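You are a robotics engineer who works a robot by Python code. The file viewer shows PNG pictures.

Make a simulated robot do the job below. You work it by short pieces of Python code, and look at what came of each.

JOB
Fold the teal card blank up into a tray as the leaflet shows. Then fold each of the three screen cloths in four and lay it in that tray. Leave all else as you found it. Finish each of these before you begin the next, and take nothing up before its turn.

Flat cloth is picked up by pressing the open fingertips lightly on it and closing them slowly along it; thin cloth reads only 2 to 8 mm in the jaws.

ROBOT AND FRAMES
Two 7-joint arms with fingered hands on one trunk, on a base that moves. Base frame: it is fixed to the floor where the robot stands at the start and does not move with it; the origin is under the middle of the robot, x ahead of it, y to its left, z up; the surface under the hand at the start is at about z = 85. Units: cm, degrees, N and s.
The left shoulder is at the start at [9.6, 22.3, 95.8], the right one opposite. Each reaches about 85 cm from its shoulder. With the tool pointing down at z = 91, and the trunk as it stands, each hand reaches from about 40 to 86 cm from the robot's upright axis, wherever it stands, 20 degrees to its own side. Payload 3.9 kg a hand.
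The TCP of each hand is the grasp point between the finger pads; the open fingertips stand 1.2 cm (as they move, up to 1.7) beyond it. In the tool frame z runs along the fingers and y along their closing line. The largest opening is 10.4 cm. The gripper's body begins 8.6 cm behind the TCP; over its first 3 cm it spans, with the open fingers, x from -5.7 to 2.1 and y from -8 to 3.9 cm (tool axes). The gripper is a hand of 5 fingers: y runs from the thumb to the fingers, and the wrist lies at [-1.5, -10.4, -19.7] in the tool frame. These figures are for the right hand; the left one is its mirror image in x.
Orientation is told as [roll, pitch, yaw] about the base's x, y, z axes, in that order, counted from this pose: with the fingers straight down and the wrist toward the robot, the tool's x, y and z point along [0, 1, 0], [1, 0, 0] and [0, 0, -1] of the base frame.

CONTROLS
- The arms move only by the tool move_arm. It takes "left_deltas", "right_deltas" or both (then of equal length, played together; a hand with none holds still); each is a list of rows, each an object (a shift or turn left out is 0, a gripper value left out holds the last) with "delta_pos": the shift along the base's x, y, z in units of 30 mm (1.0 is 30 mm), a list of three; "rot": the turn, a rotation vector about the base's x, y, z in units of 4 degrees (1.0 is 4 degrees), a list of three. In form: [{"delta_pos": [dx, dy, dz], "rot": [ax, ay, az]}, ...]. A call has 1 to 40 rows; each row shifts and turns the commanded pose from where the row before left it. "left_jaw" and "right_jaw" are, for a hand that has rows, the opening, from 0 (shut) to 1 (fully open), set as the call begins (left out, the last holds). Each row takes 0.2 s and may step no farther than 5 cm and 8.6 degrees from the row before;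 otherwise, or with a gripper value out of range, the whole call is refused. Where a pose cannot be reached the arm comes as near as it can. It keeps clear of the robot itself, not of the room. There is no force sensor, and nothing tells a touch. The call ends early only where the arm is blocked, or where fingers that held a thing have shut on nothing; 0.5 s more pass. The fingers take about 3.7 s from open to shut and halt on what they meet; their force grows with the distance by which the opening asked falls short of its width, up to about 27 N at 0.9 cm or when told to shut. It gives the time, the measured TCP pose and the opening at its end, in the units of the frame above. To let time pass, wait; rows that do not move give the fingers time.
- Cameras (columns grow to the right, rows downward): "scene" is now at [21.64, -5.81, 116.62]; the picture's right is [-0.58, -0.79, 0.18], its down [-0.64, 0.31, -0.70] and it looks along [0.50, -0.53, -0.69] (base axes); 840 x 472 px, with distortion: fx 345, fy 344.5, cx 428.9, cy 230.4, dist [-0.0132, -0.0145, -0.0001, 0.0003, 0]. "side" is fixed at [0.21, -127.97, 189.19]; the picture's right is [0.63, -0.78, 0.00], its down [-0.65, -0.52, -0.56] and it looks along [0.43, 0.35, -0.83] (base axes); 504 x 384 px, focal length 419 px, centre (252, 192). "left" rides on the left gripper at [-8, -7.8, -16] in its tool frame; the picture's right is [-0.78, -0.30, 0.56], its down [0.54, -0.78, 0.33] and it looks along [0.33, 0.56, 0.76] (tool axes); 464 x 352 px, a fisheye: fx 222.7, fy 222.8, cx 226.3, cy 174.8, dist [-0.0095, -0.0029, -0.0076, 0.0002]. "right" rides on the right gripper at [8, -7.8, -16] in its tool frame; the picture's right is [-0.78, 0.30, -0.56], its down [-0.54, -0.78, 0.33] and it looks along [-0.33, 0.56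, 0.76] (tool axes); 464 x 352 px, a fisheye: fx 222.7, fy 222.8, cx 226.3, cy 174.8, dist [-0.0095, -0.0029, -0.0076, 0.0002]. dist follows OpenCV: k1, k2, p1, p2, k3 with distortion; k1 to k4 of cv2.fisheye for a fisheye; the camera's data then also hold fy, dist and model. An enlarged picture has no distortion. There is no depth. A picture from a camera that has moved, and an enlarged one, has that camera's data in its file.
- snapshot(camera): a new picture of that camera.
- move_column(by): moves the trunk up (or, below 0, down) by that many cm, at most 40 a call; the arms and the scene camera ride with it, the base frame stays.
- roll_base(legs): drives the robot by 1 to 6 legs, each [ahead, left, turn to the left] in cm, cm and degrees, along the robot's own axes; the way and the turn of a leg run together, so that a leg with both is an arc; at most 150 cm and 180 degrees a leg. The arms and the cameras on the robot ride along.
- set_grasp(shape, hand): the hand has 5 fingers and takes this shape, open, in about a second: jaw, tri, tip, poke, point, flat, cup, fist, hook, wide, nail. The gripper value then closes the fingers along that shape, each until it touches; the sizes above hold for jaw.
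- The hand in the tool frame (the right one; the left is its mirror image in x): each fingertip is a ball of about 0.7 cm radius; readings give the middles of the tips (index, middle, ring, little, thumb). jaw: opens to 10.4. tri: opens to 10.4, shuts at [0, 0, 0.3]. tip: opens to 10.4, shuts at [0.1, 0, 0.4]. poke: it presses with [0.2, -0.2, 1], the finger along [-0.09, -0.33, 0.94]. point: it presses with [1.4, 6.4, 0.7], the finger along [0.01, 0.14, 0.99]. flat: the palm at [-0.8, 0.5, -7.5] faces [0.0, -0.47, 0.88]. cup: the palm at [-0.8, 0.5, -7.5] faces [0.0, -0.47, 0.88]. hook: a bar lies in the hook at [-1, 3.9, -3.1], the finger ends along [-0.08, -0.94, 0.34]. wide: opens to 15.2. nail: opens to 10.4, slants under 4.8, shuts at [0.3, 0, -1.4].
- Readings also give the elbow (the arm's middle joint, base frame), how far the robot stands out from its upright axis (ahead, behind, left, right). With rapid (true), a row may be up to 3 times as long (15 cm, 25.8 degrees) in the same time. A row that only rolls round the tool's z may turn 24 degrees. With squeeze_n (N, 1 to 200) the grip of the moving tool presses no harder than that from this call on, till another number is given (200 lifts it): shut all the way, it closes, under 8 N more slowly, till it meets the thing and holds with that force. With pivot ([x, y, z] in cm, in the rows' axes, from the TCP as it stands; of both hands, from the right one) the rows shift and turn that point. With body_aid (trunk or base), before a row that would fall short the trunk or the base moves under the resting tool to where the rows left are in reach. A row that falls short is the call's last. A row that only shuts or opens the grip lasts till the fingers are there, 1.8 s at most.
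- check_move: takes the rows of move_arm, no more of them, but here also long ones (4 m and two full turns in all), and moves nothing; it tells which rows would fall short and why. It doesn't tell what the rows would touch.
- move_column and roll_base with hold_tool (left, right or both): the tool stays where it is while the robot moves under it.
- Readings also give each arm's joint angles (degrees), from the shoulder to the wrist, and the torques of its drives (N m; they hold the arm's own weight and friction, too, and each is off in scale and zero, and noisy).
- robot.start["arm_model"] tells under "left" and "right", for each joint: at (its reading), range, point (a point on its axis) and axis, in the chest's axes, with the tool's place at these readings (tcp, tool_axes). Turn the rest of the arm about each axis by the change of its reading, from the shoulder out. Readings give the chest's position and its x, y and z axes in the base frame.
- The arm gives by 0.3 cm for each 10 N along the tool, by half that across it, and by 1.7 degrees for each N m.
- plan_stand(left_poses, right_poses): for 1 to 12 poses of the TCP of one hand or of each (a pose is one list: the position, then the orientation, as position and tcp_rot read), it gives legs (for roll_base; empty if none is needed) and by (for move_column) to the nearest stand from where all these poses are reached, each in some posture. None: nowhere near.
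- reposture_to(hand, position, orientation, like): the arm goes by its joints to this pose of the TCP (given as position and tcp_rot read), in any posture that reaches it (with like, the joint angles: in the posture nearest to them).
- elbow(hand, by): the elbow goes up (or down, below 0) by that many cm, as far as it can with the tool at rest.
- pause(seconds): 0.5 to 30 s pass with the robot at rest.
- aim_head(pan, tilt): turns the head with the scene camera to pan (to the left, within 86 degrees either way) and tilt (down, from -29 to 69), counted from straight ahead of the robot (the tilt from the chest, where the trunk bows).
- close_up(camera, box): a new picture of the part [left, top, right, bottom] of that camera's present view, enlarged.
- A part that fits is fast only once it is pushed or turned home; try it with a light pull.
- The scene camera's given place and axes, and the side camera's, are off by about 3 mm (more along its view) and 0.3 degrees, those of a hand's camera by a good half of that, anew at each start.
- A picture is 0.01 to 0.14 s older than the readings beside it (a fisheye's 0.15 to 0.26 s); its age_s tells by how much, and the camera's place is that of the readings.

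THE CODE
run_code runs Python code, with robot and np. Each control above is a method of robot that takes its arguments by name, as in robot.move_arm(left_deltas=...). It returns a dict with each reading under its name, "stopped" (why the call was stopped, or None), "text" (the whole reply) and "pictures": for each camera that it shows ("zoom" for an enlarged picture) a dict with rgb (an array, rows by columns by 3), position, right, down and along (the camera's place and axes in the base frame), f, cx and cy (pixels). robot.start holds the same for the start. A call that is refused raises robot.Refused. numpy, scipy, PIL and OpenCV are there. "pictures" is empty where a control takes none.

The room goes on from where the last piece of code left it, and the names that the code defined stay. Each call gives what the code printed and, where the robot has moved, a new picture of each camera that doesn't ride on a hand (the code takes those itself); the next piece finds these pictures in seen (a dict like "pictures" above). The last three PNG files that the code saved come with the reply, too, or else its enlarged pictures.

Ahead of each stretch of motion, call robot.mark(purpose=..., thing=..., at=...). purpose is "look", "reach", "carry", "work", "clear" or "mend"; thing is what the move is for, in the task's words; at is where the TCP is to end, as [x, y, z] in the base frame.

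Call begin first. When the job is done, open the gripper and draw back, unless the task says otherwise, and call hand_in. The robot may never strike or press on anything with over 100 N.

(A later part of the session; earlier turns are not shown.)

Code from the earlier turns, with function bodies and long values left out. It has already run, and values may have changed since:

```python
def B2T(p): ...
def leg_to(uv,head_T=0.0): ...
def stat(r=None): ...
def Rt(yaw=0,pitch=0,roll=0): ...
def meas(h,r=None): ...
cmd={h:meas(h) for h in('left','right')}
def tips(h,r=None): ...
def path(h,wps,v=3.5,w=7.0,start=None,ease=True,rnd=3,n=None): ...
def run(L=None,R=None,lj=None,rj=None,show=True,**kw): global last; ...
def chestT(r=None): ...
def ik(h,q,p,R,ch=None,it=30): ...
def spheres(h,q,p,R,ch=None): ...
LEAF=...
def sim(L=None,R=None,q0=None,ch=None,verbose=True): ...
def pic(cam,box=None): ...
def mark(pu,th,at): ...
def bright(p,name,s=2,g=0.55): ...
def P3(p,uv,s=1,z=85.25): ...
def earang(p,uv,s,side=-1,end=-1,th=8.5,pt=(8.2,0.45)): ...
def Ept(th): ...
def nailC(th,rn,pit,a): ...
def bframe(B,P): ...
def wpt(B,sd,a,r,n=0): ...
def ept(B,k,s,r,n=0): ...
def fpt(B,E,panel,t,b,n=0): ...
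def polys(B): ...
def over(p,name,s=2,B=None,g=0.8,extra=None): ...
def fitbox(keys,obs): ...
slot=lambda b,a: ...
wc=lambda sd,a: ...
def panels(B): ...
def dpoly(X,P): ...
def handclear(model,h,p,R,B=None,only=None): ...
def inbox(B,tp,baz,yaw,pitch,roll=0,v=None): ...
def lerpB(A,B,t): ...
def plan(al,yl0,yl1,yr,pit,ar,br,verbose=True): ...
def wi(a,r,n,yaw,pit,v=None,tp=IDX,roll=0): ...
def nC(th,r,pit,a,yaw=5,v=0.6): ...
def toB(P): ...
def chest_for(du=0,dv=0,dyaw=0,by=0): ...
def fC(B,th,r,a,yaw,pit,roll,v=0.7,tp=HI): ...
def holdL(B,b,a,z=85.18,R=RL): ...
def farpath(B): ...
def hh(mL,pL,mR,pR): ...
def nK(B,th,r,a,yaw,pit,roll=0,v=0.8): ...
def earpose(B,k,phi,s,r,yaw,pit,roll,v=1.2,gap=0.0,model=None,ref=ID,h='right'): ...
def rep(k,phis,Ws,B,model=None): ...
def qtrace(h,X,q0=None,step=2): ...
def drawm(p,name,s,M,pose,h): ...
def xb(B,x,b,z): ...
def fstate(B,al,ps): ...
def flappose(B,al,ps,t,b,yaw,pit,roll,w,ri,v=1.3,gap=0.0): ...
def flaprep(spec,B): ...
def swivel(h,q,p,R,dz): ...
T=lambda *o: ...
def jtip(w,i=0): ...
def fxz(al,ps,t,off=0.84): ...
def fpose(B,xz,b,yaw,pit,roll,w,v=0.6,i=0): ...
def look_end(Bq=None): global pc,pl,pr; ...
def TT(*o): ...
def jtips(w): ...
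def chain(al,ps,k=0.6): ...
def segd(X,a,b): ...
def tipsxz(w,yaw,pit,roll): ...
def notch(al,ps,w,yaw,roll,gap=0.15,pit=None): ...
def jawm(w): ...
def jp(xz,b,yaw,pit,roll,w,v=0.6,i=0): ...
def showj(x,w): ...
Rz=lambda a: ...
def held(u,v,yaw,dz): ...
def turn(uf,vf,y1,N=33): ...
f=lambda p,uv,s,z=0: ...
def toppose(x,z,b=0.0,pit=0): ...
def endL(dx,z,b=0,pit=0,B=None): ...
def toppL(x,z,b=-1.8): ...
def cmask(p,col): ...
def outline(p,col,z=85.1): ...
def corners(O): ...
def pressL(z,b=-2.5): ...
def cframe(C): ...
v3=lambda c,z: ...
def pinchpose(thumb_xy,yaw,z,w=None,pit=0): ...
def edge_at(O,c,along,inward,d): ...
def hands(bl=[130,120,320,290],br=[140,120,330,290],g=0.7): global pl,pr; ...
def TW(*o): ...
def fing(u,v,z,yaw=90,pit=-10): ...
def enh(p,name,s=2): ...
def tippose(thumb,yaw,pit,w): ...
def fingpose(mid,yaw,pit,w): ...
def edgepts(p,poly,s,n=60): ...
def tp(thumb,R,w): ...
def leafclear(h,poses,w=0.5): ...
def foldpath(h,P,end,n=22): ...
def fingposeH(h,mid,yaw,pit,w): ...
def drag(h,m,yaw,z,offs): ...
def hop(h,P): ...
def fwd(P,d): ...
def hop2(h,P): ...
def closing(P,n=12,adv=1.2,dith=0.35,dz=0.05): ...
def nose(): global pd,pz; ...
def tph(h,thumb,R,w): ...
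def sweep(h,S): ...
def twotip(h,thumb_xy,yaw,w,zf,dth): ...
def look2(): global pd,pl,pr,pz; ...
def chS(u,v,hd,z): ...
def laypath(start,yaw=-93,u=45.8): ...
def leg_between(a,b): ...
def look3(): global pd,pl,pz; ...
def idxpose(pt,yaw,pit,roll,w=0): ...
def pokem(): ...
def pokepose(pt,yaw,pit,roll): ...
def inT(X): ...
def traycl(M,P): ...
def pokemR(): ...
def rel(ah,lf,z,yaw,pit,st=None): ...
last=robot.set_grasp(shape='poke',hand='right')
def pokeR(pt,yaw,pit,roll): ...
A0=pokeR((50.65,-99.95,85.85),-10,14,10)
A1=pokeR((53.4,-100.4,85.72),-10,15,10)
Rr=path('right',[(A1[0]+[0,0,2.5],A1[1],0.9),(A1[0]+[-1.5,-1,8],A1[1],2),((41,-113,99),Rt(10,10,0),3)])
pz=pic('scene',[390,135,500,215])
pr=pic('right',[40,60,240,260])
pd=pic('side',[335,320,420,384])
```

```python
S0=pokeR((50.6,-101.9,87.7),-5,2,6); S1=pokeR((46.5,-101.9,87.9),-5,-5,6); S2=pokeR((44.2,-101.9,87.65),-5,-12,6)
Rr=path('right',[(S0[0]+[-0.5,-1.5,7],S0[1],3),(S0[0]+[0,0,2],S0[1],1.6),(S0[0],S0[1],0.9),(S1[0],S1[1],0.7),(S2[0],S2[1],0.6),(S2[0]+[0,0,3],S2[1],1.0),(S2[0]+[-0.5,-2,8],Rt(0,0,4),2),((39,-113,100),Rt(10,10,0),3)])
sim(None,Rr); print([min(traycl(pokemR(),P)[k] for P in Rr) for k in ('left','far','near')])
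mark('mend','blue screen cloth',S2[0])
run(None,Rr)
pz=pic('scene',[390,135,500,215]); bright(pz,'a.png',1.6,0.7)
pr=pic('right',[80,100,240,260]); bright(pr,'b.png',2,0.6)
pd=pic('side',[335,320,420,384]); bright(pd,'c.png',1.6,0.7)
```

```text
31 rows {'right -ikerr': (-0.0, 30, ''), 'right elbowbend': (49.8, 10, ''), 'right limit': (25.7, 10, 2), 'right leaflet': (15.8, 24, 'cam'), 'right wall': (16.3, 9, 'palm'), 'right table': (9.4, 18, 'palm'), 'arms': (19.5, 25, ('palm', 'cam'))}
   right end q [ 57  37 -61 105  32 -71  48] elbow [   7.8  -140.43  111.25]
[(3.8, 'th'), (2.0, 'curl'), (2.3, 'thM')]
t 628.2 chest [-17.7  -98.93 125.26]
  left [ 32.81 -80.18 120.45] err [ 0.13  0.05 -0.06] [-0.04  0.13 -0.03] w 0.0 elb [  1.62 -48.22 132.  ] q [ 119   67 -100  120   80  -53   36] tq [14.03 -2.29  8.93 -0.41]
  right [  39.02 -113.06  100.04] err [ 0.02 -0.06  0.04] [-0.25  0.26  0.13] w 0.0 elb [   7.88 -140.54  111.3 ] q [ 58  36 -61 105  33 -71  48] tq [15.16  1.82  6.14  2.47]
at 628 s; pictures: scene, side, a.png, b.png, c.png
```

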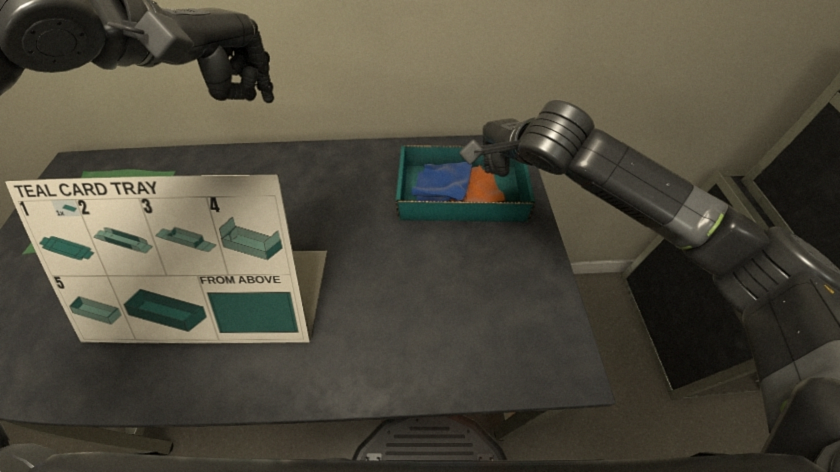

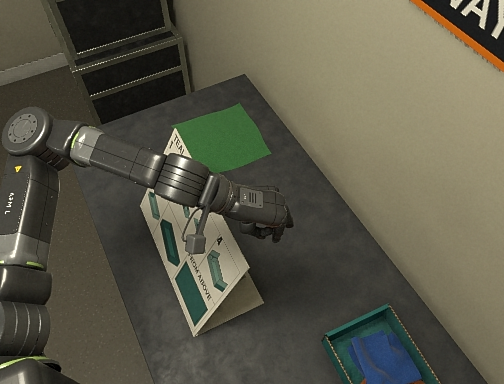

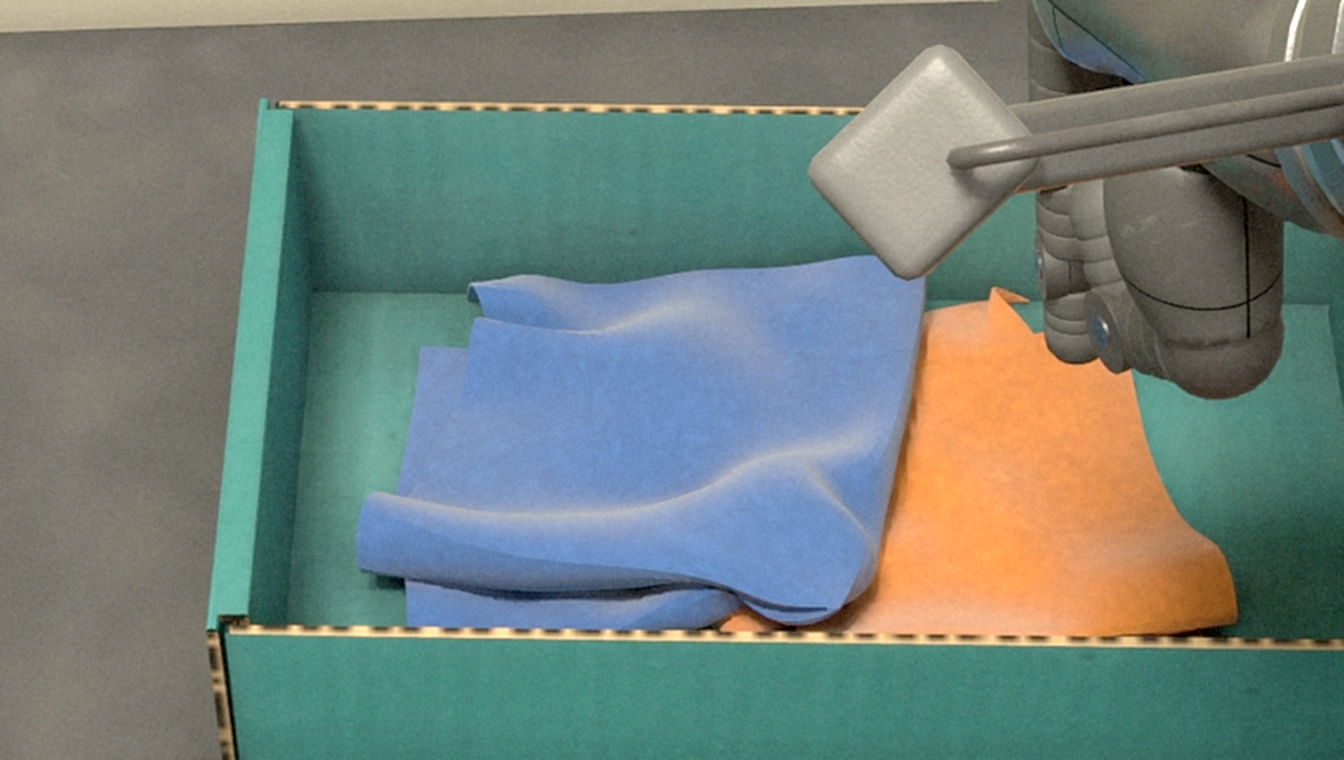

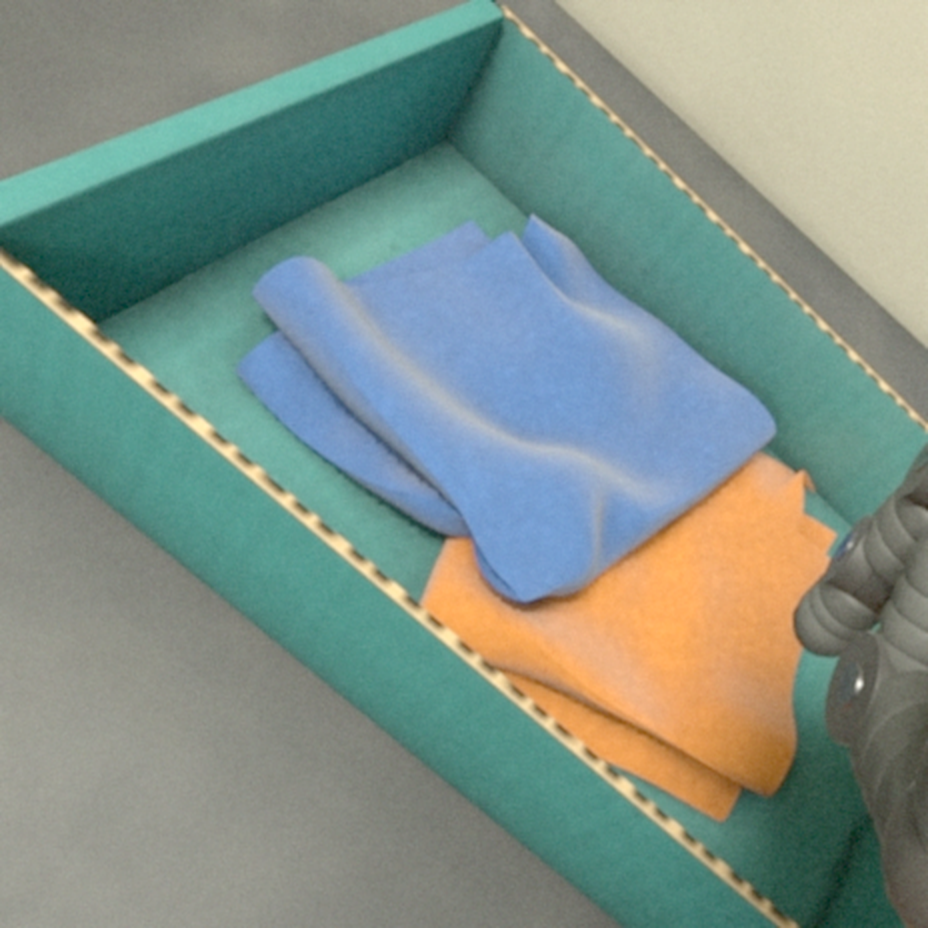

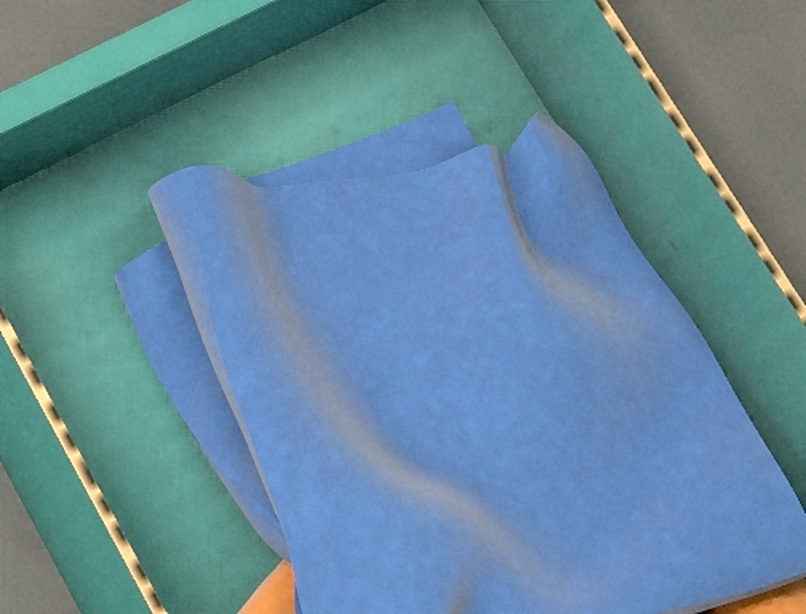

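```python
for st in [(-26,-17,0),(-28,-17,0)]:
    ch=chS(*st,125.2); c=dict(cmd); cp,C=chestT(); Q=ch[1]@C.T
    PR=rel(40,-17,104,15,5,st)
    qR=ik('right',last['right_joint angles'],*PR,ch)[0]
    cmd['left']=(Q@(c['left'][0]-cp)+ch[0],Q@c['left'][1]); cmd['right']=PR
    print(st,np.round(cmd['left'][0]),np.round(PR[0]))
    D0=fingposeH('left',(36.2,-20.7,85.5),-18,-4,4.3); D1=fingposeH('left',(14.5,-12.1,85.5),-18,-4,4.3)
    Lr=path('left',[(D0[0]+[0,3,8],D0[1]),D0,D1])
    Rr=path('right',[((8,-38,100),Rt(20,5))])
    q=sim(Lr,Rr,q0={'right':qR},ch=ch)
    cmd['left']=Lr[-1]; cmd['right']=Rr[-1]
    GL=(v3((24.4,-6),85.8),Rt(-14,0)); GR=(v3((24.4,-26),85.7),Rt(14,0))
    mk=lambda G,s:[(G[0]+[0,0,4],G[1]),G,(G[0]+[1,0,12],G[1]),(G[0]+[-5,0,8],Rt(-14*s,20)),(G[0]+[-12,0,2.7],Rt(-14*s,40))]
    Lr=path('left',mk(GL,1),n=40); Rr=path('right',mk(GR,-1),n=40)
    q=sim(Lr,Rr,q0=q,ch=ch)
    cmd['left']=(v3((14,8),98),Rt(-20,10)); cmd['right']=Rr[-1]
    Rr=path('right',[((14,-22,96),Rt(60,10)),((18,-16,91),Rt(90,0)),((18,-16,85.7),Rt(90,0)),((18,-16,100),Rt(90,0)),((10,-20,106),Rt(90,0))])
    sim(None,Rr,q0=q,ch=ch)
    cmd.update(c)
```

```text
(-26, -17, 0) [ 21.   4. 120.] [ 14. -34. 104.]
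22 rows {'left -ikerr': (-0.0, 21, ''), 'left elbowbend': (61.8, 13, ''), 'left limit': (24.1, 0, 4), 'left leaflet': (8.8, 13, 'cam'), 'left wall': (31.2, 12, 'palm'), 'left table': (7.8, 15, 'palm'), 'right -ikerr': (-1.6, 21, ''), 'right elbowbend': (136.4, 0, ''), 'right limit': (2.0, 3, 4), 'right leaflet': (10.9, 0, 'palm'), 'right wall': (52.8, 0, 'palm'), 'right table': (21.8, 21, 'palm'), 'arms': (13.1, 16, ('cam', 'palm'))}
   left end q [  82   29 -118  117   30  -63   93] elbow [  4.09  20.   119.76]
   right end q [ 41  74 -55 142  41 -63  52] elbow [-17.39 -70.19 118.3 ]
40 rows {'left -ikerr': (-0.0, 39, ''), 'left elbowbend': (98.0, 14, ''), 'left limit': (18.0, 34, 4), 'left leaflet': (23.0, 14, 'cam'), 'left wall': (40.2, 22, 'palm'), 'left table': (6.6, 39, 'palm'), 'right -ikerr': (-0.9, 0, ''), 'right elbowbend': (97.0, 17, ''), 'right limit': (2.0, 0, 4), 'right leaflet': (1.9, 10, 'palm'), 'right wall': (40.1, 24, 'palm'), 'right table': (6.5, 39, 'palm'), 'arms': (2.1, 16, ('cam', 'cam'))}
   left end q [  60   43 -124  123  -43  -81  115] elbow [ -3.71  26.69 111.65]
   right end q [ 13  43 -68 122 -50 -55  87] elbow [-18.63 -60.25 101.08]
23 rows {'right -ikerr': (-0.0, 22, ''), 'right elbowbend': (84.4, 14, ''), 'right limit': (16.5, 3, 4), 'right leaflet': (5.8, 14, 'fore'), 'right wall': (44.0, 14, 'wrist'), 'right table': (7.0, 0, 'palm'), 'arms': (19.9, 17, ('palm', 'palm'))}
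   right end q [ 96  40 -97 114 106 -50 -21] elbow [  1.04 -58.81 127.96]
(-28, -17, 0) [ 19.   4. 120.] [ 12. -34. 104.]
22 rows {'left -ikerr': (-0.0, 21, ''), 'left elbowbend': (54.4, 13, ''), 'left limit': (24.2, 0, 4), 'left leaflet': (8.8, 13, 'cam'), 'left wall': (31.2, 12, 'palm'), 'left table': (7.8, 15, 'palm'), 'right -ikerr': (-0.0, 21, ''), 'right elbowbend': (136.2, 0, ''), 'right limit': (4.0, 21, 4), 'right leaflet': (12.6, 0, 'palm'), 'right wall': (54.8, 0, 'palm'), 'right table': (21.8, 21, 'palm'), 'arms': (13.1, 16, ('cam', 'palm'))}
   left end q [  83   29 -119  113   32  -60   91] elbow [  2.35  19.69 120.35]
   right end q [ 43  72 -55 140  43 -64  50] elbow [-18.21 -69.68 117.49]
40 rows {'left -ikerr': (-0.0, 39, ''), 'left elbowbend': (93.3, 14, ''), 'left limit': (21.1, 35, 4), 'left leaflet': (23.0, 14, 'cam'), 'left wall': (40.2, 22, 'palm'), 'left table': (6.6, 39, 'palm'), 'right -ikerr': (-0.0, 39, ''), 'right elbowbend': (92.3, 17, ''), 'right limit': (4.7, 0, 4), 'right leaflet': (1.9, 10, 'palm'), 'right wall': (40.1, 24, 'palm'), 'right table': (6.5, 39, 'palm'), 'arms': (2.1, 16, ('cam', 'cam'))}
   left end q [  61   43 -121  121  -42  -78  115] elbow [ -5.48  26.68 111.99]
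   right end q [ 14  42 -66 120 -47 -53  85] elbow [-20.02 -59.69 100.77]
23 rows {'right -ikerr': (-0.0, 22, ''), 'right elbowbend': (78.9, 14, ''), 'right limit': (19.6, 3, 4), 'right leaflet': (6.0, 14, 'fore'), 'right wall': (44.0, 14, 'wrist'), 'right table': (7.0, 0, 'palm'), 'arms': (19.9, 17, ('palm', 'palm'))}
   right end q [ 96  39 -97 110 108 -51 -25] elbow [ -0.5  -58.2  127.88]
at 628 s; pictures: none, as the robot has not moved
```

```python
x,y,h=last['robot x, y, heading']; b=B2T([x,y,0]); h0=h+23.06
Rr=path('right',[rel(41.5,-20,99,16,2)]); q=sim(None,Rr)
# clearance along the drive
def drivecheck(sts,poses,q):
    cp,C=chestT(); out=[]
    for a,b_ in zip(sts[:-1],sts[1:]):
        for s in np.linspace(0,1,9):
            st=np.array(a)*(1-s)+np.array(b_)*s; ch=chS(*st,cp[2]); Q=ch[1]@C.T; o=[]
            for h in poses:
                P=(Q@(poses[h][0]-cp)+ch[0],Q@poses[h][1])
                d=min(np.linalg.norm(LEAF-c,axis=1).min()-r for c,r,n in spheres(h,q[h],*P,ch)); o.append(min(d,leafclear(h,[P],10.4 if False else 4.3)[0]))
            out.append(o)
    return np.round(np.min(out,0),1)
sts=[(b[0],b[1],h0),(-30.5,-72,0),(-30,-15.5,0)]
print(drivecheck(sts,{'left':cmd['left'],'right':Rr[-1]},q))
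print(leafclear('left',[cmd['left']],10.4))
```

```text
7 rows {'right -ikerr': (-0.0, 6, ''), 'right elbowbend': (107.0, 0, ''), 'right limit': (15.6, 6, 4), 'right leaflet': (25.0, 0, 'cam'), 'right wall': (29.0, 0, 'palm'), 'right table': (20.8, 6, 'palm'), 'arms': (26.6, 0, ('palm', 'cam'))}
   right end q [ 49  60 -57 128  44 -71  48] elbow [  -2.08 -149.46  114.67]
[7.4 4.6]
(6.6, 0, 'th')
at 628 s; pictures: none, as the robot has not moved
```

```python
mark('clear','blue screen cloth',Rr[-1][0])
last=robot.set_grasp(shape='jaw',hand='right')
Rr=path('right',[rel(41.5,-20,99,16,2)],v=2.2)
run(None,Rr,rj=4.3/10.4)
mark('reach','green screen cloth',(33,-19.5,86.2))
last=robot.set_grasp(shape='jaw',hand='left')
l1=leg_to([-30.8,-72],0); l2=leg_between((-30.8,-72,0),(-30.3,-15.5,0)); print(l1,l2)
last=robot.roll_base(legs=[l1,l2])
for h in cmd: cmd[h]=meas(h)
stat()
```

```text
t 632.4 chest [-17.78 -98.99 125.26]
  left [ 32.73 -80.24 120.5 ] err [ 0.05 -0.02 -0.01] [0. 0. 0.] w 0.0 elb [  1.62 -48.22 132.  ] q [ 119   67 -100  120   80  -53   36] tq [13.85 -1.95  9.09 -0.88]
  right [  25.82 -120.87   99.06] err [ 0.06 -0.02  0.06] [-0.1  -0.02 -0.  ] w 4.35 elb [  -1.9  -149.49  114.2 ] q [ 48  60 -56 128  44 -72  47] tq [9.98 4.14 5.5  1.84]
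[-16.523012725923557, 26.751784409312236, 2.4400000000000013] [0.5, 56.5, 0.0]
t 638.7 stopped None base [-30.56 -14.56] 0.5 chest [-33.43 -15.04 125.26]
  left [ 16.08   6.18 120.55] [  0.2  -15.1  -24.94] w 10.39 jaw elbow [-16.65  36.82 132.  ] q [ 118.7   66.8 -100.5  120.    79.6  -53.    35.9]
  right [ 11.16 -34.69  99.03] [ 0.   -2.   16.36] w 4.35 jaw elbow [-15.11 -64.58 114.2 ] q [ 48.5  59.6 -56.1 128.5  44.2 -72.   47.4]
at 639 s; pictures: scene, side
```

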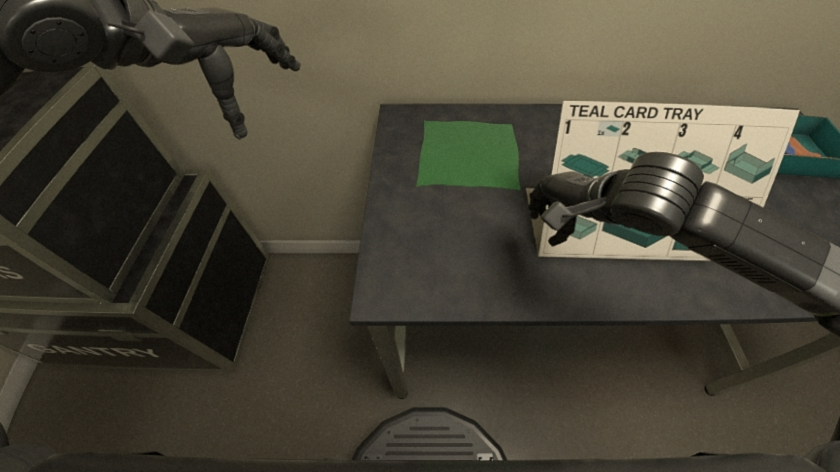

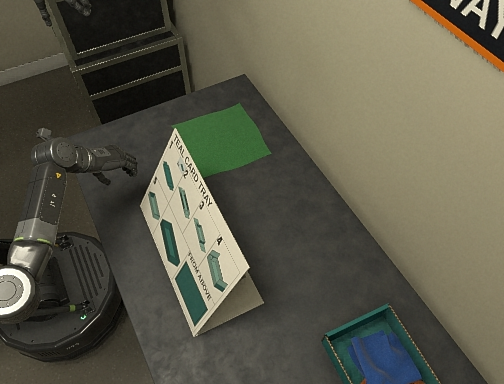

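```python
pz=pic('scene',[400,110,540,200]); bright(pz,'a.png',1.6,0.9)
O=outline(pz,'g'); C=corners(O); print(C, cframe(C)[0], np.mean(list(C.values()),0))
print([np.round(O[(abs(O[:,1]-v)<0.4)&(O[:,0]<42)].mean(0),1).tolist() for v in (-14,-17,-20,-23,-26,-30,-34)])
```

```text
{'NL': array([ 33.5, -11.7]), 'NR': array([ 32.3, -36.4]), 'FL': array([ 59.3, -13.2]), 'FR': array([ 57.3, -37.9])} -3.5429865402675063 [ 45.6 -24.8]
[[33.8, -14.0], [34.1, -17.0], [33.8, -20.0], [33.6, -23.0], [33.4, -26.0], [33.3, -30.0], [32.6, -34.0]]
at 639 s; pictures: a.png
```

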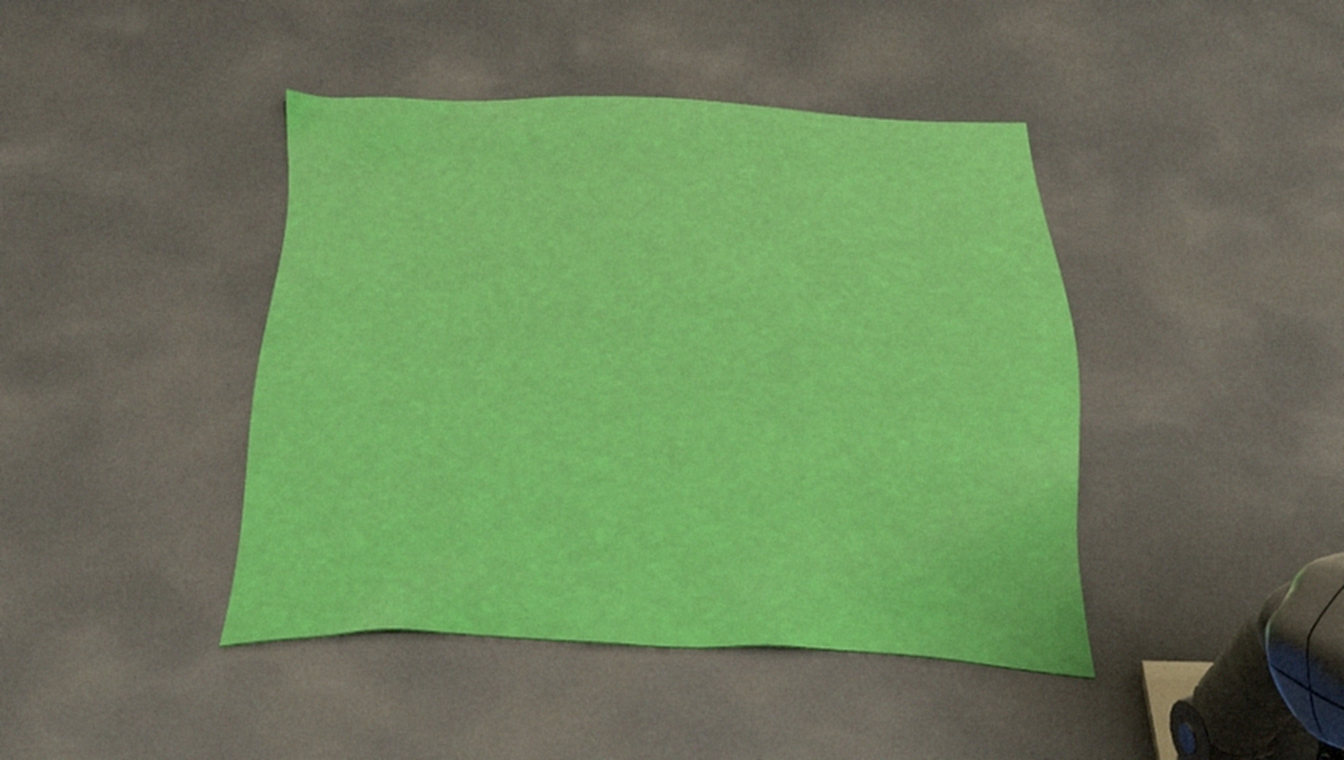

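```python
D0=fingposeH('left',(35.8,-19.8,85.52),-20,-4,4.3); D1=fingposeH('left',(12.4,-10.3,85.52),-16.5,-4,4.3)
Lr=path('left',[(D0[0]+[-3,5,11],Rt(-22,2),3.6),(D0[0]+[0,0,2.5],D0[1],2.2),(D0[0],D0[1],0.7)])
Lr2=path('left',[(D0[0]+[-1.5,0.6,0],D0[1],0.8),(D1[0]+[1.2,-0.5,0],D1[1],1.7),(D1[0],D1[1],0.8)],start=D0)
sim(Lr+Lr2,None)
mark('reach','green screen cloth',D0[0])
run(Lr,None,lj=4.3/10.4)
print(tips('left'))
```

```text
39 rows {'left -ikerr': (-0.0, 38, ''), 'left elbowbend': (30.2, 19, ''), 'left limit': (15.9, 19, 2), 'left leaflet': (9.2, 17, 'cam'), 'left wall': (31.4, 16, 'palm'), 'arms': (9.4, 26, ('cam', 'palm')), 'left table': (7.9, 38, 'palm')}
   left end q [  82   28 -118  112   33  -60   92] elbow [ -0.23  21.25 120.24]
t 643.3 chest [-33.38 -15.07 125.25]
  left [ 33.21 -19.04  86.38] err [0.16 0.01 0.28] [-0.36 -0.4   0.17] w 4.27 elb [  1.41   2.56 115.8 ] q [ 74  -5 -98  33  70 -42  29] tq [19.42 -0.86  3.69  1.53]
  right [ 11.18 -34.65  99.02] err [ 0.03  0.04 -0.01] [0. 0. 0.] w 4.35 elb [-15.06 -64.45 114.1 ] q [ 49  60 -56 128  44 -72  48] tq [10.55  4.16  5.65  1.99]
[[ 35.51 -20.48  85.82]
 [ 36.17 -18.9   85.77]
 [ 36.82 -17.46  86.21]
 [ 37.64 -16.13  87.4 ]
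 [ 30.45 -18.06  86.18]]
at 643 s; pictures: scene, side
```

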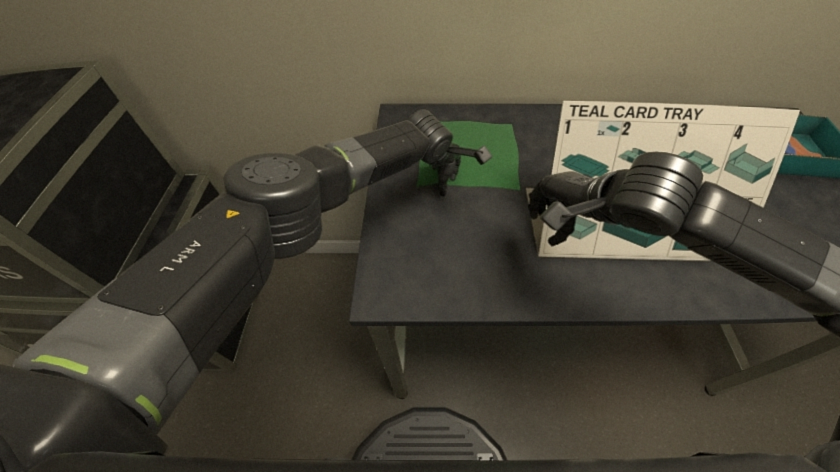

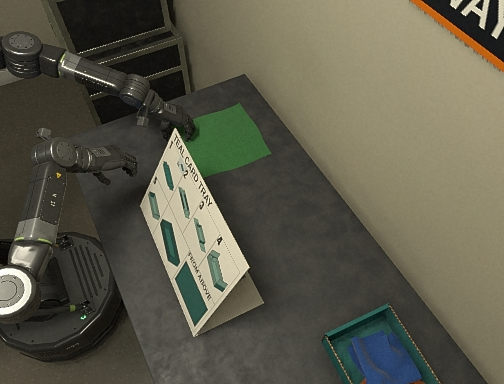

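```python
mark('work','green screen cloth',D1[0])
run(Lr2,None)
print(tips('left'))
pz=pic('scene',[350,165,540,290]); bright(pz,'a.png',1.6,0.9)
pd=pic('side',[85,100,200,210]); bright(pd,'c.png',1.8,0.9)
pl=pic('left',[140,40,420,320]); bright(pl,'b.png',1.8,0.8)
```

```text
t 647.9 chest [-33.41 -15.01 125.32]
  left [ 9.75 -9.8  86.37] err [ 0.13 -0.07  0.27] [-0.39 -0.61 -0.03] w 4.35 elb [ -2.87  23.34 114.9 ] q [  70   32 -103  113   30  -66   80] tq [14.46  1.7   6.12  3.13]
  right [ 11.17 -34.64  99.03] err [0.01 0.05 0.  ] [0. 0. 0.] w 4.35 elb [-15.15 -64.49 114.2 ] q [ 48  60 -56 128  44 -72  47] tq [10.61  4.44  5.59  2.05]
[[ 12.25 -11.21  85.94]
 [ 12.84  -9.62  85.92]
 [ 13.25  -8.01  86.21]
 [ 14.    -6.63  87.4 ]
 [  6.94  -8.97  86.16]]
at 648 s; pictures: scene, side, a.png, c.png, b.png
```

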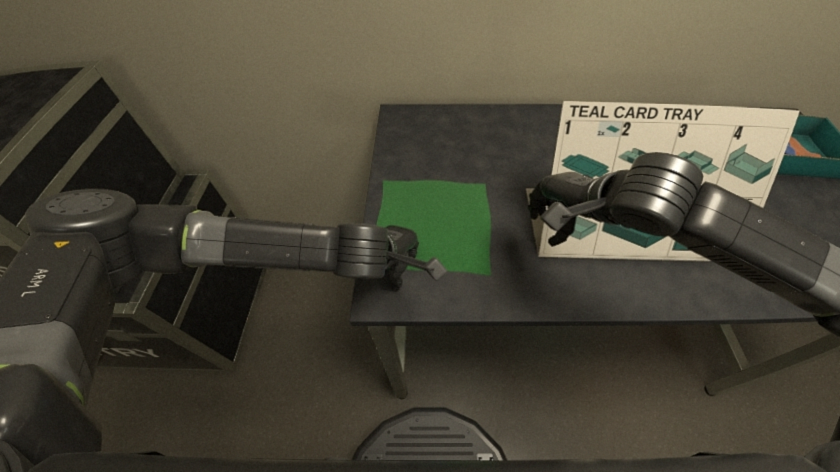

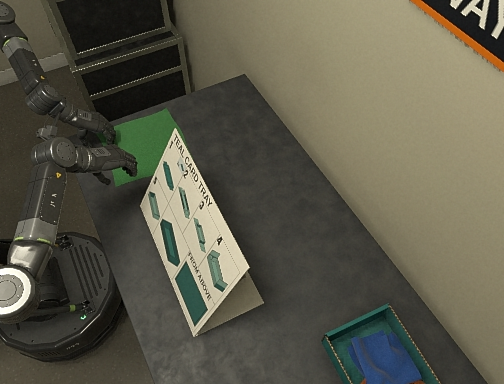

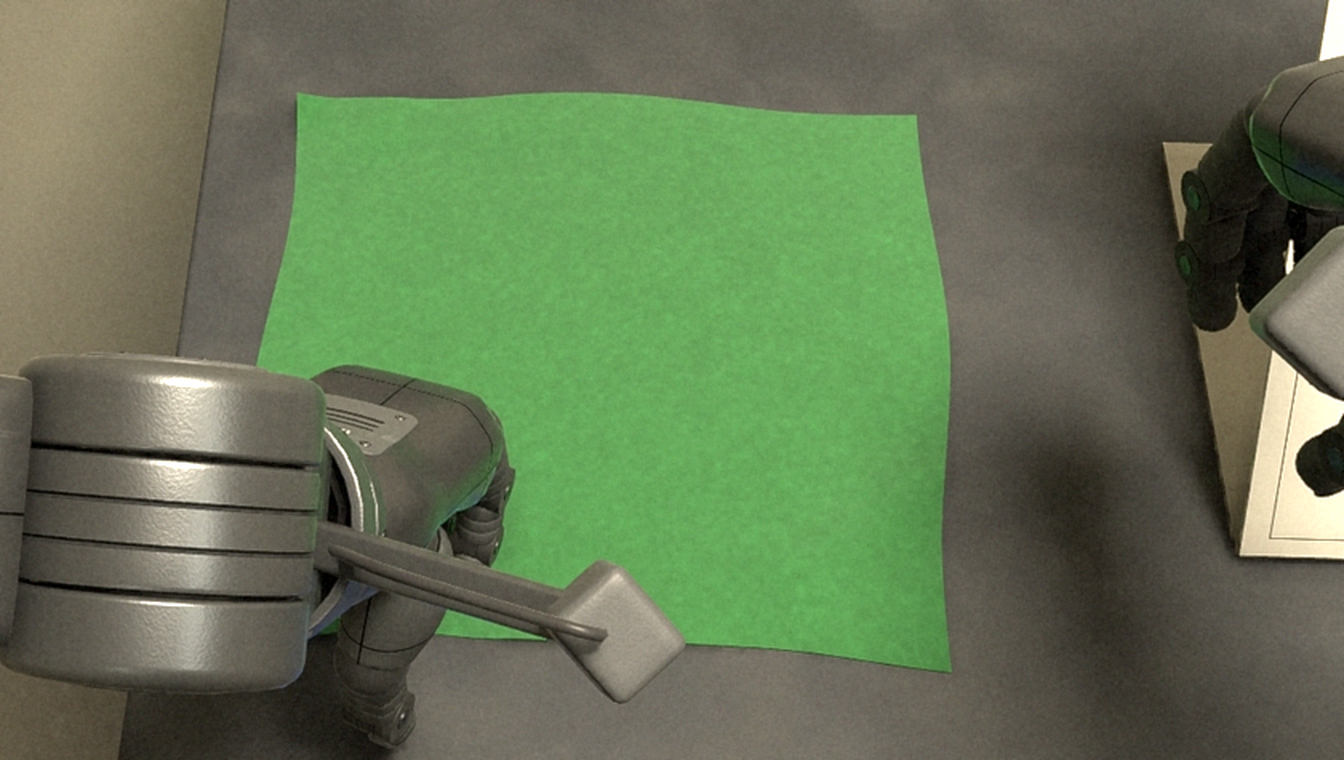

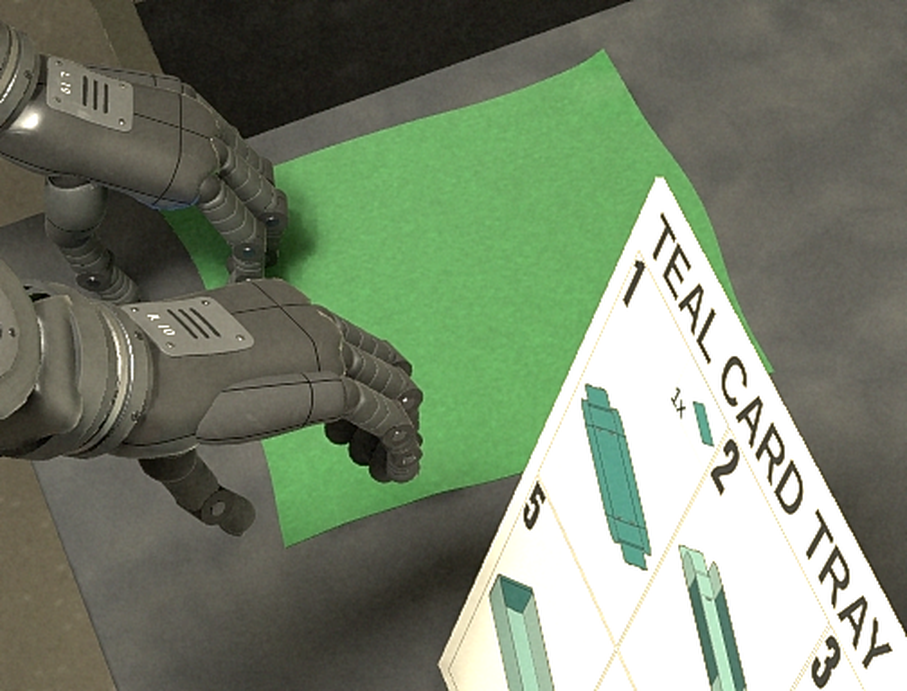

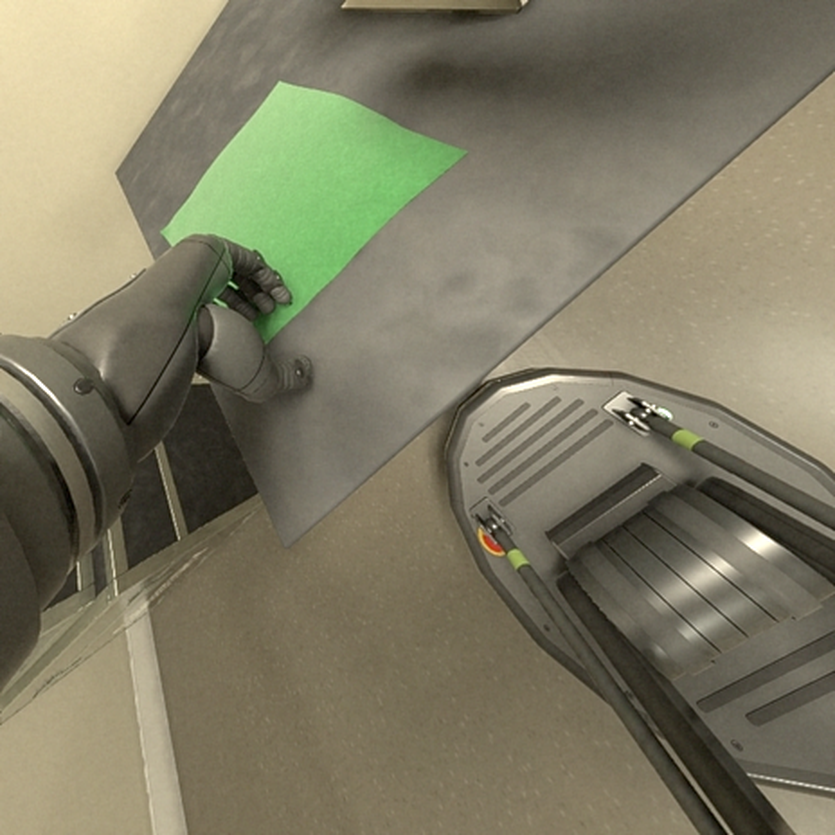

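```python
O2=outline(pz,'g'); 
G={n:P3(pz,uv,1.6,85.1) for n,uv in [('FL',(297,93)),('FR',(917,115)),('NR',(951,671))]}
print(G)
# rigid fit of the earlier full outline onto the three corners
Aq=np.array([C[k] for k in G]); Bq_=np.array([G[k][:2] for k in G]); a0=Aq.mean(0); b0=Bq_.mean(0)
Hh=(Aq-a0).T@(Bq_-b0); ang=np.arctan2(Hh[0,1]-Hh[1,0],Hh[0,0]+Hh[1,1]); Q2=np.array([[np.cos(ang),-np.sin(ang)],[np.sin(ang),np.cos(ang)]])
OG=(O-a0)@Q2.T+b0; print(np.degrees(ang),np.round((Aq-a0)@Q2.T+b0-Bq_,2)); CG=corners(OG); print(CG,cframe(CG)[0])
for v in (-4,-5,-6,-10,-15,-20,-24,-25,-26):
    n=OG[(abs(OG[:,1]-v)<0.4)&(OG[:,0]<13)][:,0].mean(); f=OG[(abs(OG[:,1]-v)<0.4)&(OG[:,0]>32)][:,0].mean(); print(v,round(n,2),round(f,2),round((n+f)/2,2),round(f-n,2))
for u in (18,22,26):
    print(u,OG[(abs(OG[:,0]-u)<0.4)&(OG[:,1]>-8)][:,1].mean(),OG[(abs(OG[:,0]-u)<0.4)&(OG[:,1]<-20)][:,1].mean())
print('FL height',TW((pz,(297,93),1.6),(pd,(603,50),1.8),(pl,(161,232),1.8)),'NR',TW((pz,(951,671),1.6),(pd,(285,547),1.8),(pl,(468,153),1.8)),'FR',TW((pz,(917,115),1.6),(pl,(279,82),1.8)))
```

```text
{'FL': array([35.66, -3.4 , 85.1 ]), 'FR': array([ 34.45, -28.33,  85.1 ]), 'NR': array([  9.29, -27.1 ,  85.1 ])}
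1.2506325998341146 [[ 0.12 -0.04]
 [-0.12  0.16]
 [ 0.01 -0.12]]
{'NL': array([10. , -2.5]), 'NR': array([  9.3, -27.3]), 'FL': array([35.8, -3.5]), 'FR': array([ 34.3, -28.2])} -2.3433791790967824
-4 10.2 34.13 22.17 23.93
-5 10.34 35.36 22.85 25.02
-6 10.5 35.33 22.91 24.83
-10 10.51 35.19 22.85 24.67
-15 10.2 35.55 22.87 25.35
-20 10.16 35.02 22.59 24.86
-24 9.75 34.45 22.1 24.71
-25 9.55 34.39 21.97 24.84
-26 9.4 34.39 21.89 24.99
18 -2.890826687389685 -27.917622642779993
22 -3.0602047269155044 -28.42782865679574
26 -3.462723853069523 -28.47954040052922
FL height (array([35.22, -3.44, 85.55]), array([0.05, 0.01, 0.05])) NR (array([  9.39, -27.05,  85.12]), array([0.12, 0.04, 0.14])) FR (array([ 34.65, -28.16,  85.05]), array([0.22, 0.22]))
at 648 s; pictures: none, as the robot has not moved
```

```python
GL=(np.array([22.9,-5.7,85.77]),Rt(-16.3,0.1)); GR=(np.array([22.2,-25.7,85.62]),Rt(11.7,0.1))
p0,R0_=cmd['left']
Lr=path('left',[(p0+[0,0,2.2],R0_,0.9),(GL[0]+[-4,-0.6,3.8],GL[1],2.6),(GL[0]+[0,0,2.2],GL[1],1.8),(GL[0],GL[1],0.6)])
Rr=path('right',[(GR[0]+[-4,-1,5],GR[1],2.2),(GR[0]+[0,0,2.2],GR[1],1.8),(GR[0],GR[1],0.6)],n=len(Lr))
sim(Lr,Rr); print(leafclear('right',Rr,4.3))
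mark('reach','green screen cloth',GR[0])
run(Lr,Rr)
print(tips('left'),tips('right'))
def look4():
    global pz,pd
    pz=pic('scene',[340,150,540,300]); bright(pz,'a.png',1.5,0.8)
    pd=pic('side',[85,100,200,210]); bright(pd,'c.png',1.7,0.9)
    hands([100,100,350,350],[110,100,360,350])
look4()
```

```text
15 rows {'left -ikerr': (-0.0, 14, ''), 'left elbowbend': (88.2, 14, ''), 'left limit': (30.6, 2, 4), 'left leaflet': (24.0, 14, 'cam'), 'left wall': (42.4, 11, 'palm'), 'left table': (7.6, 14, 'palm'), 'right -ikerr': (-0.0, 14, ''), 'right elbowbend': (91.4, 14, ''), 'right limit': (16.7, 0, 4), 'right leaflet': (4.1, 6, 'palm'), 'right wall': (43.4, 14, 'palm'), 'right table': (7.4, 14, 'palm'), 'arms': (2.0, 11, ('cam', 'cam'))}
   left end q [  73   31 -101   88   40  -48   64] elbow [ -1.88  22.61 116.26]
   right end q [ 48  31 -65  91  28 -63  47] elbow [ -7.45 -52.32 106.36]
(1.9, 3, 'litD')
t 651.3 chest [-33.5  -14.89 125.21]
  left [22.99 -5.62 86.25] err [0.09 0.08 0.48] [-0.03 -0.1  -0.24] w 4.37 elb [ -1.88  22.79 116.6 ] q [  74   31 -101   89   40  -48   64] tq [16.19  0.99  4.98  1.37]
  right [ 22.26 -25.52  86.11] err [0.06 0.18 0.49] [ 0.18  0.14 -0.04] w 4.35 elb [ -7.15 -52.39 106.5 ] q [ 48  31 -65  92  29 -64  47] tq [11.1   1.72  3.13  1.97]
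[[25.54 -6.96 85.85]
 [25.99 -5.35 85.93]
 [26.5  -3.83 86.27]
 [27.17 -2.43 87.49]
 [20.09 -4.73 85.89]] [[ 24.87 -24.34  85.74]
 [ 25.29 -25.97  85.74]
 [ 25.63 -27.66  86.  ]
 [ 26.1  -29.05  87.31]
 [ 19.3  -26.12  85.8 ]]
at 651 s; pictures: scene, side, a.png, c.png, b.png
```

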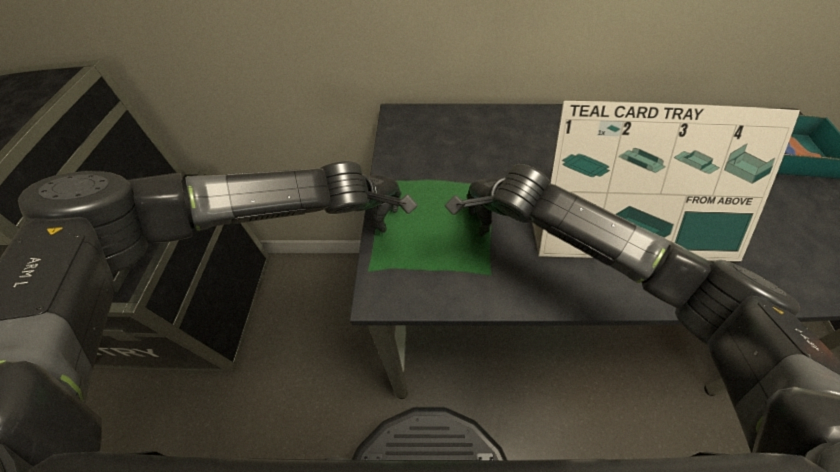

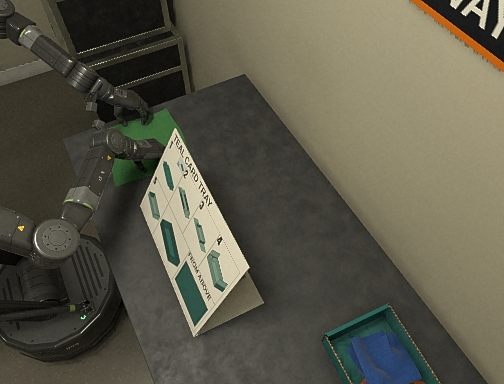

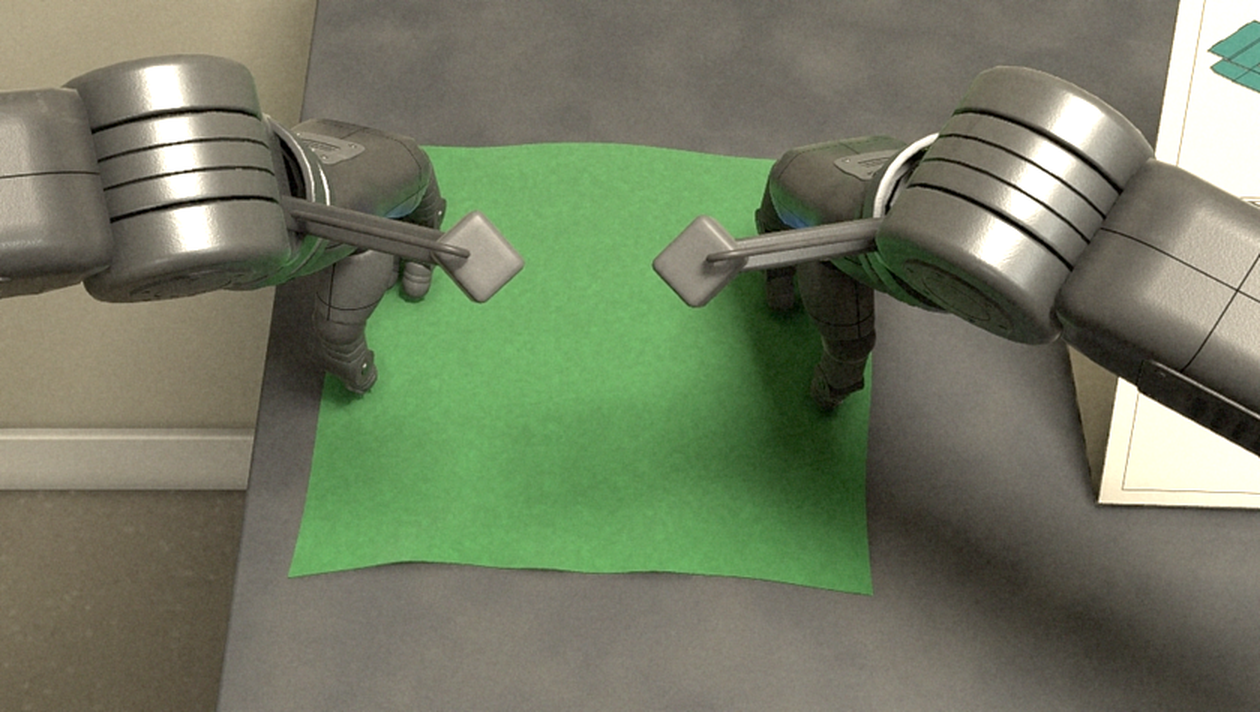

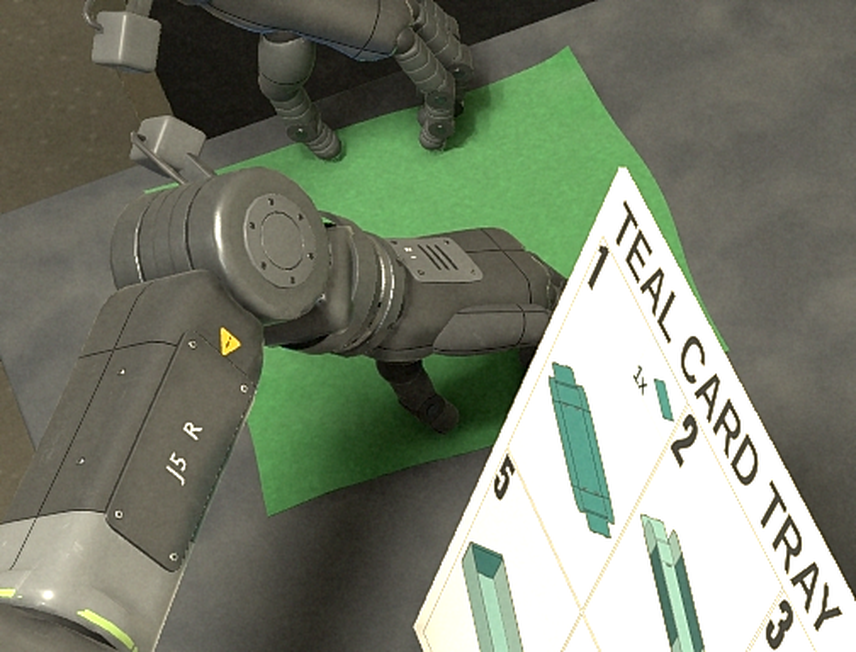

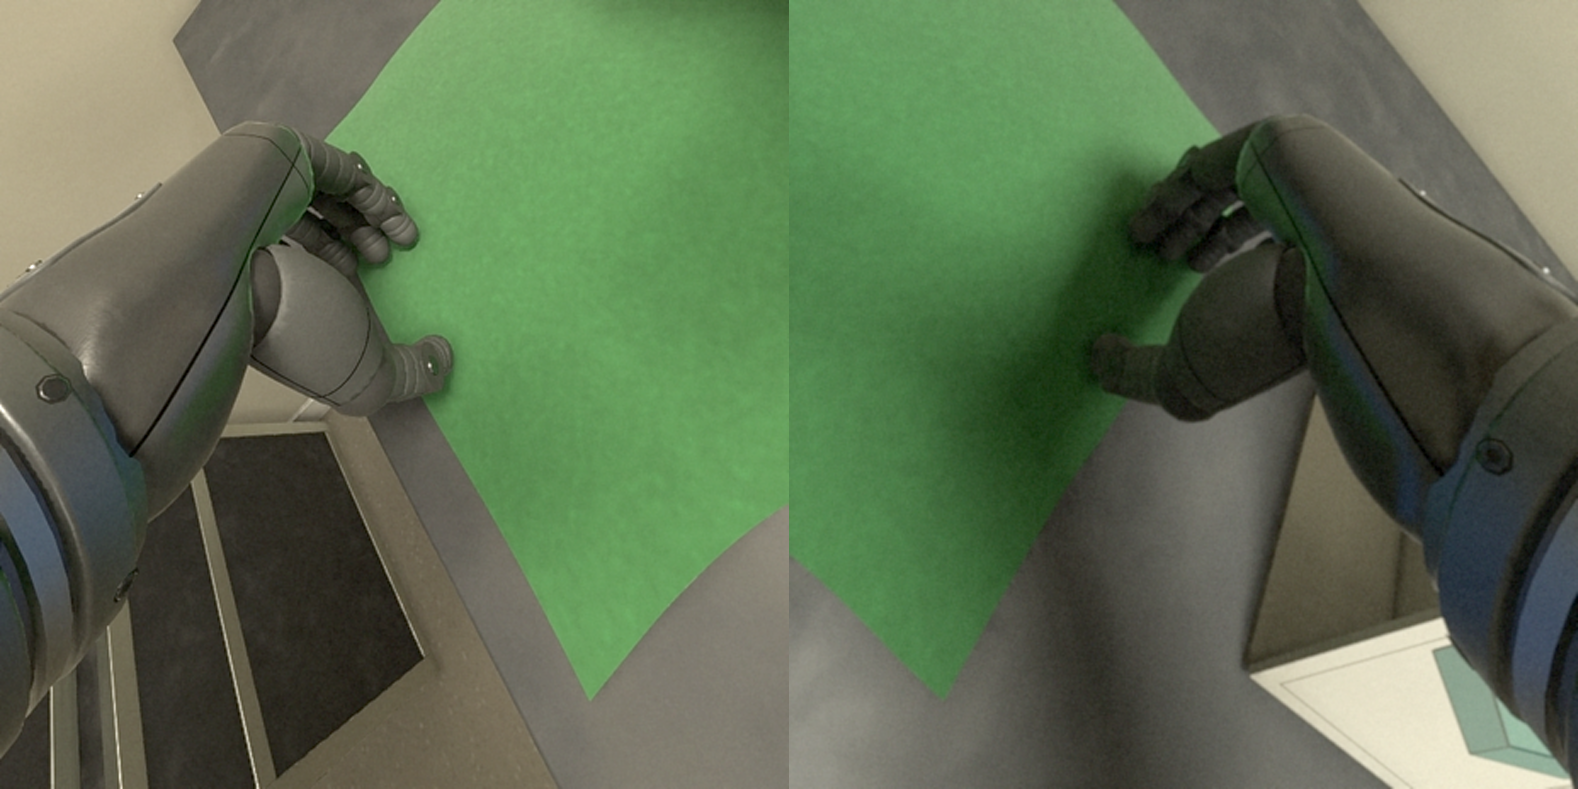

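```python
mark('work','green screen cloth',GR[0])
run(closing(GL,n=13,adv=1.0),closing(GR,n=13,adv=1.0),lj=0.0,rj=0.0,squeeze_n=7.5)
print(tips('left'),tips('right'))
look4()
print('NL',P3(pz,(289,577),1.5,85.1),'NR',P3(pz,(872,596),1.5,85.1))
O3=outline(pz,'g'); print(corners(O3))
```

```text
t 654.4 chest [-33.56 -14.89 125.2 ]
  left [23.82 -5.98 86.26] err [-0.04  0.01  0.44] [-0.15 -0.17  0.06] w 0.0 elb [ -1.56  22.05 116.6 ] q [  74   30 -101   86   42  -48   62] tq [17.11  0.69  5.35  1.4 ]
  right [ 23.24 -25.32  86.2 ] err [0.07 0.18 0.53] [-0.2  -0.04  0.16] w 0.0 elb [ -6.61 -51.61 106.7 ] q [ 49  30 -65  89  30 -64  46] tq [10.99  1.5   2.86  1.29]
[[23.95 -6.73 85.84]
 [24.02 -4.7  85.83]
 [24.51 -3.35 86.23]
 [25.21 -1.97 87.46]
 [23.29 -5.86 85.86]] [[ 23.5  -24.73  85.83]
 [ 23.9  -26.36  85.75]
 [ 23.81 -27.99  86.11]
 [ 24.34 -29.34  87.4 ]
 [ 22.12 -25.51  85.82]]
NL [ 9.99 -2.39 85.1 ] NR [  9.13 -27.03  85.1 ]
{'NL': array([13.5, -2.3]), 'NR': array([ 12.1, -27.1]), 'FL': array([28.9, -7.4]), 'FR': array([ 22.6, -27.4])}
at 654 s; pictures: scene, side, a.png, c.png, b.png
```

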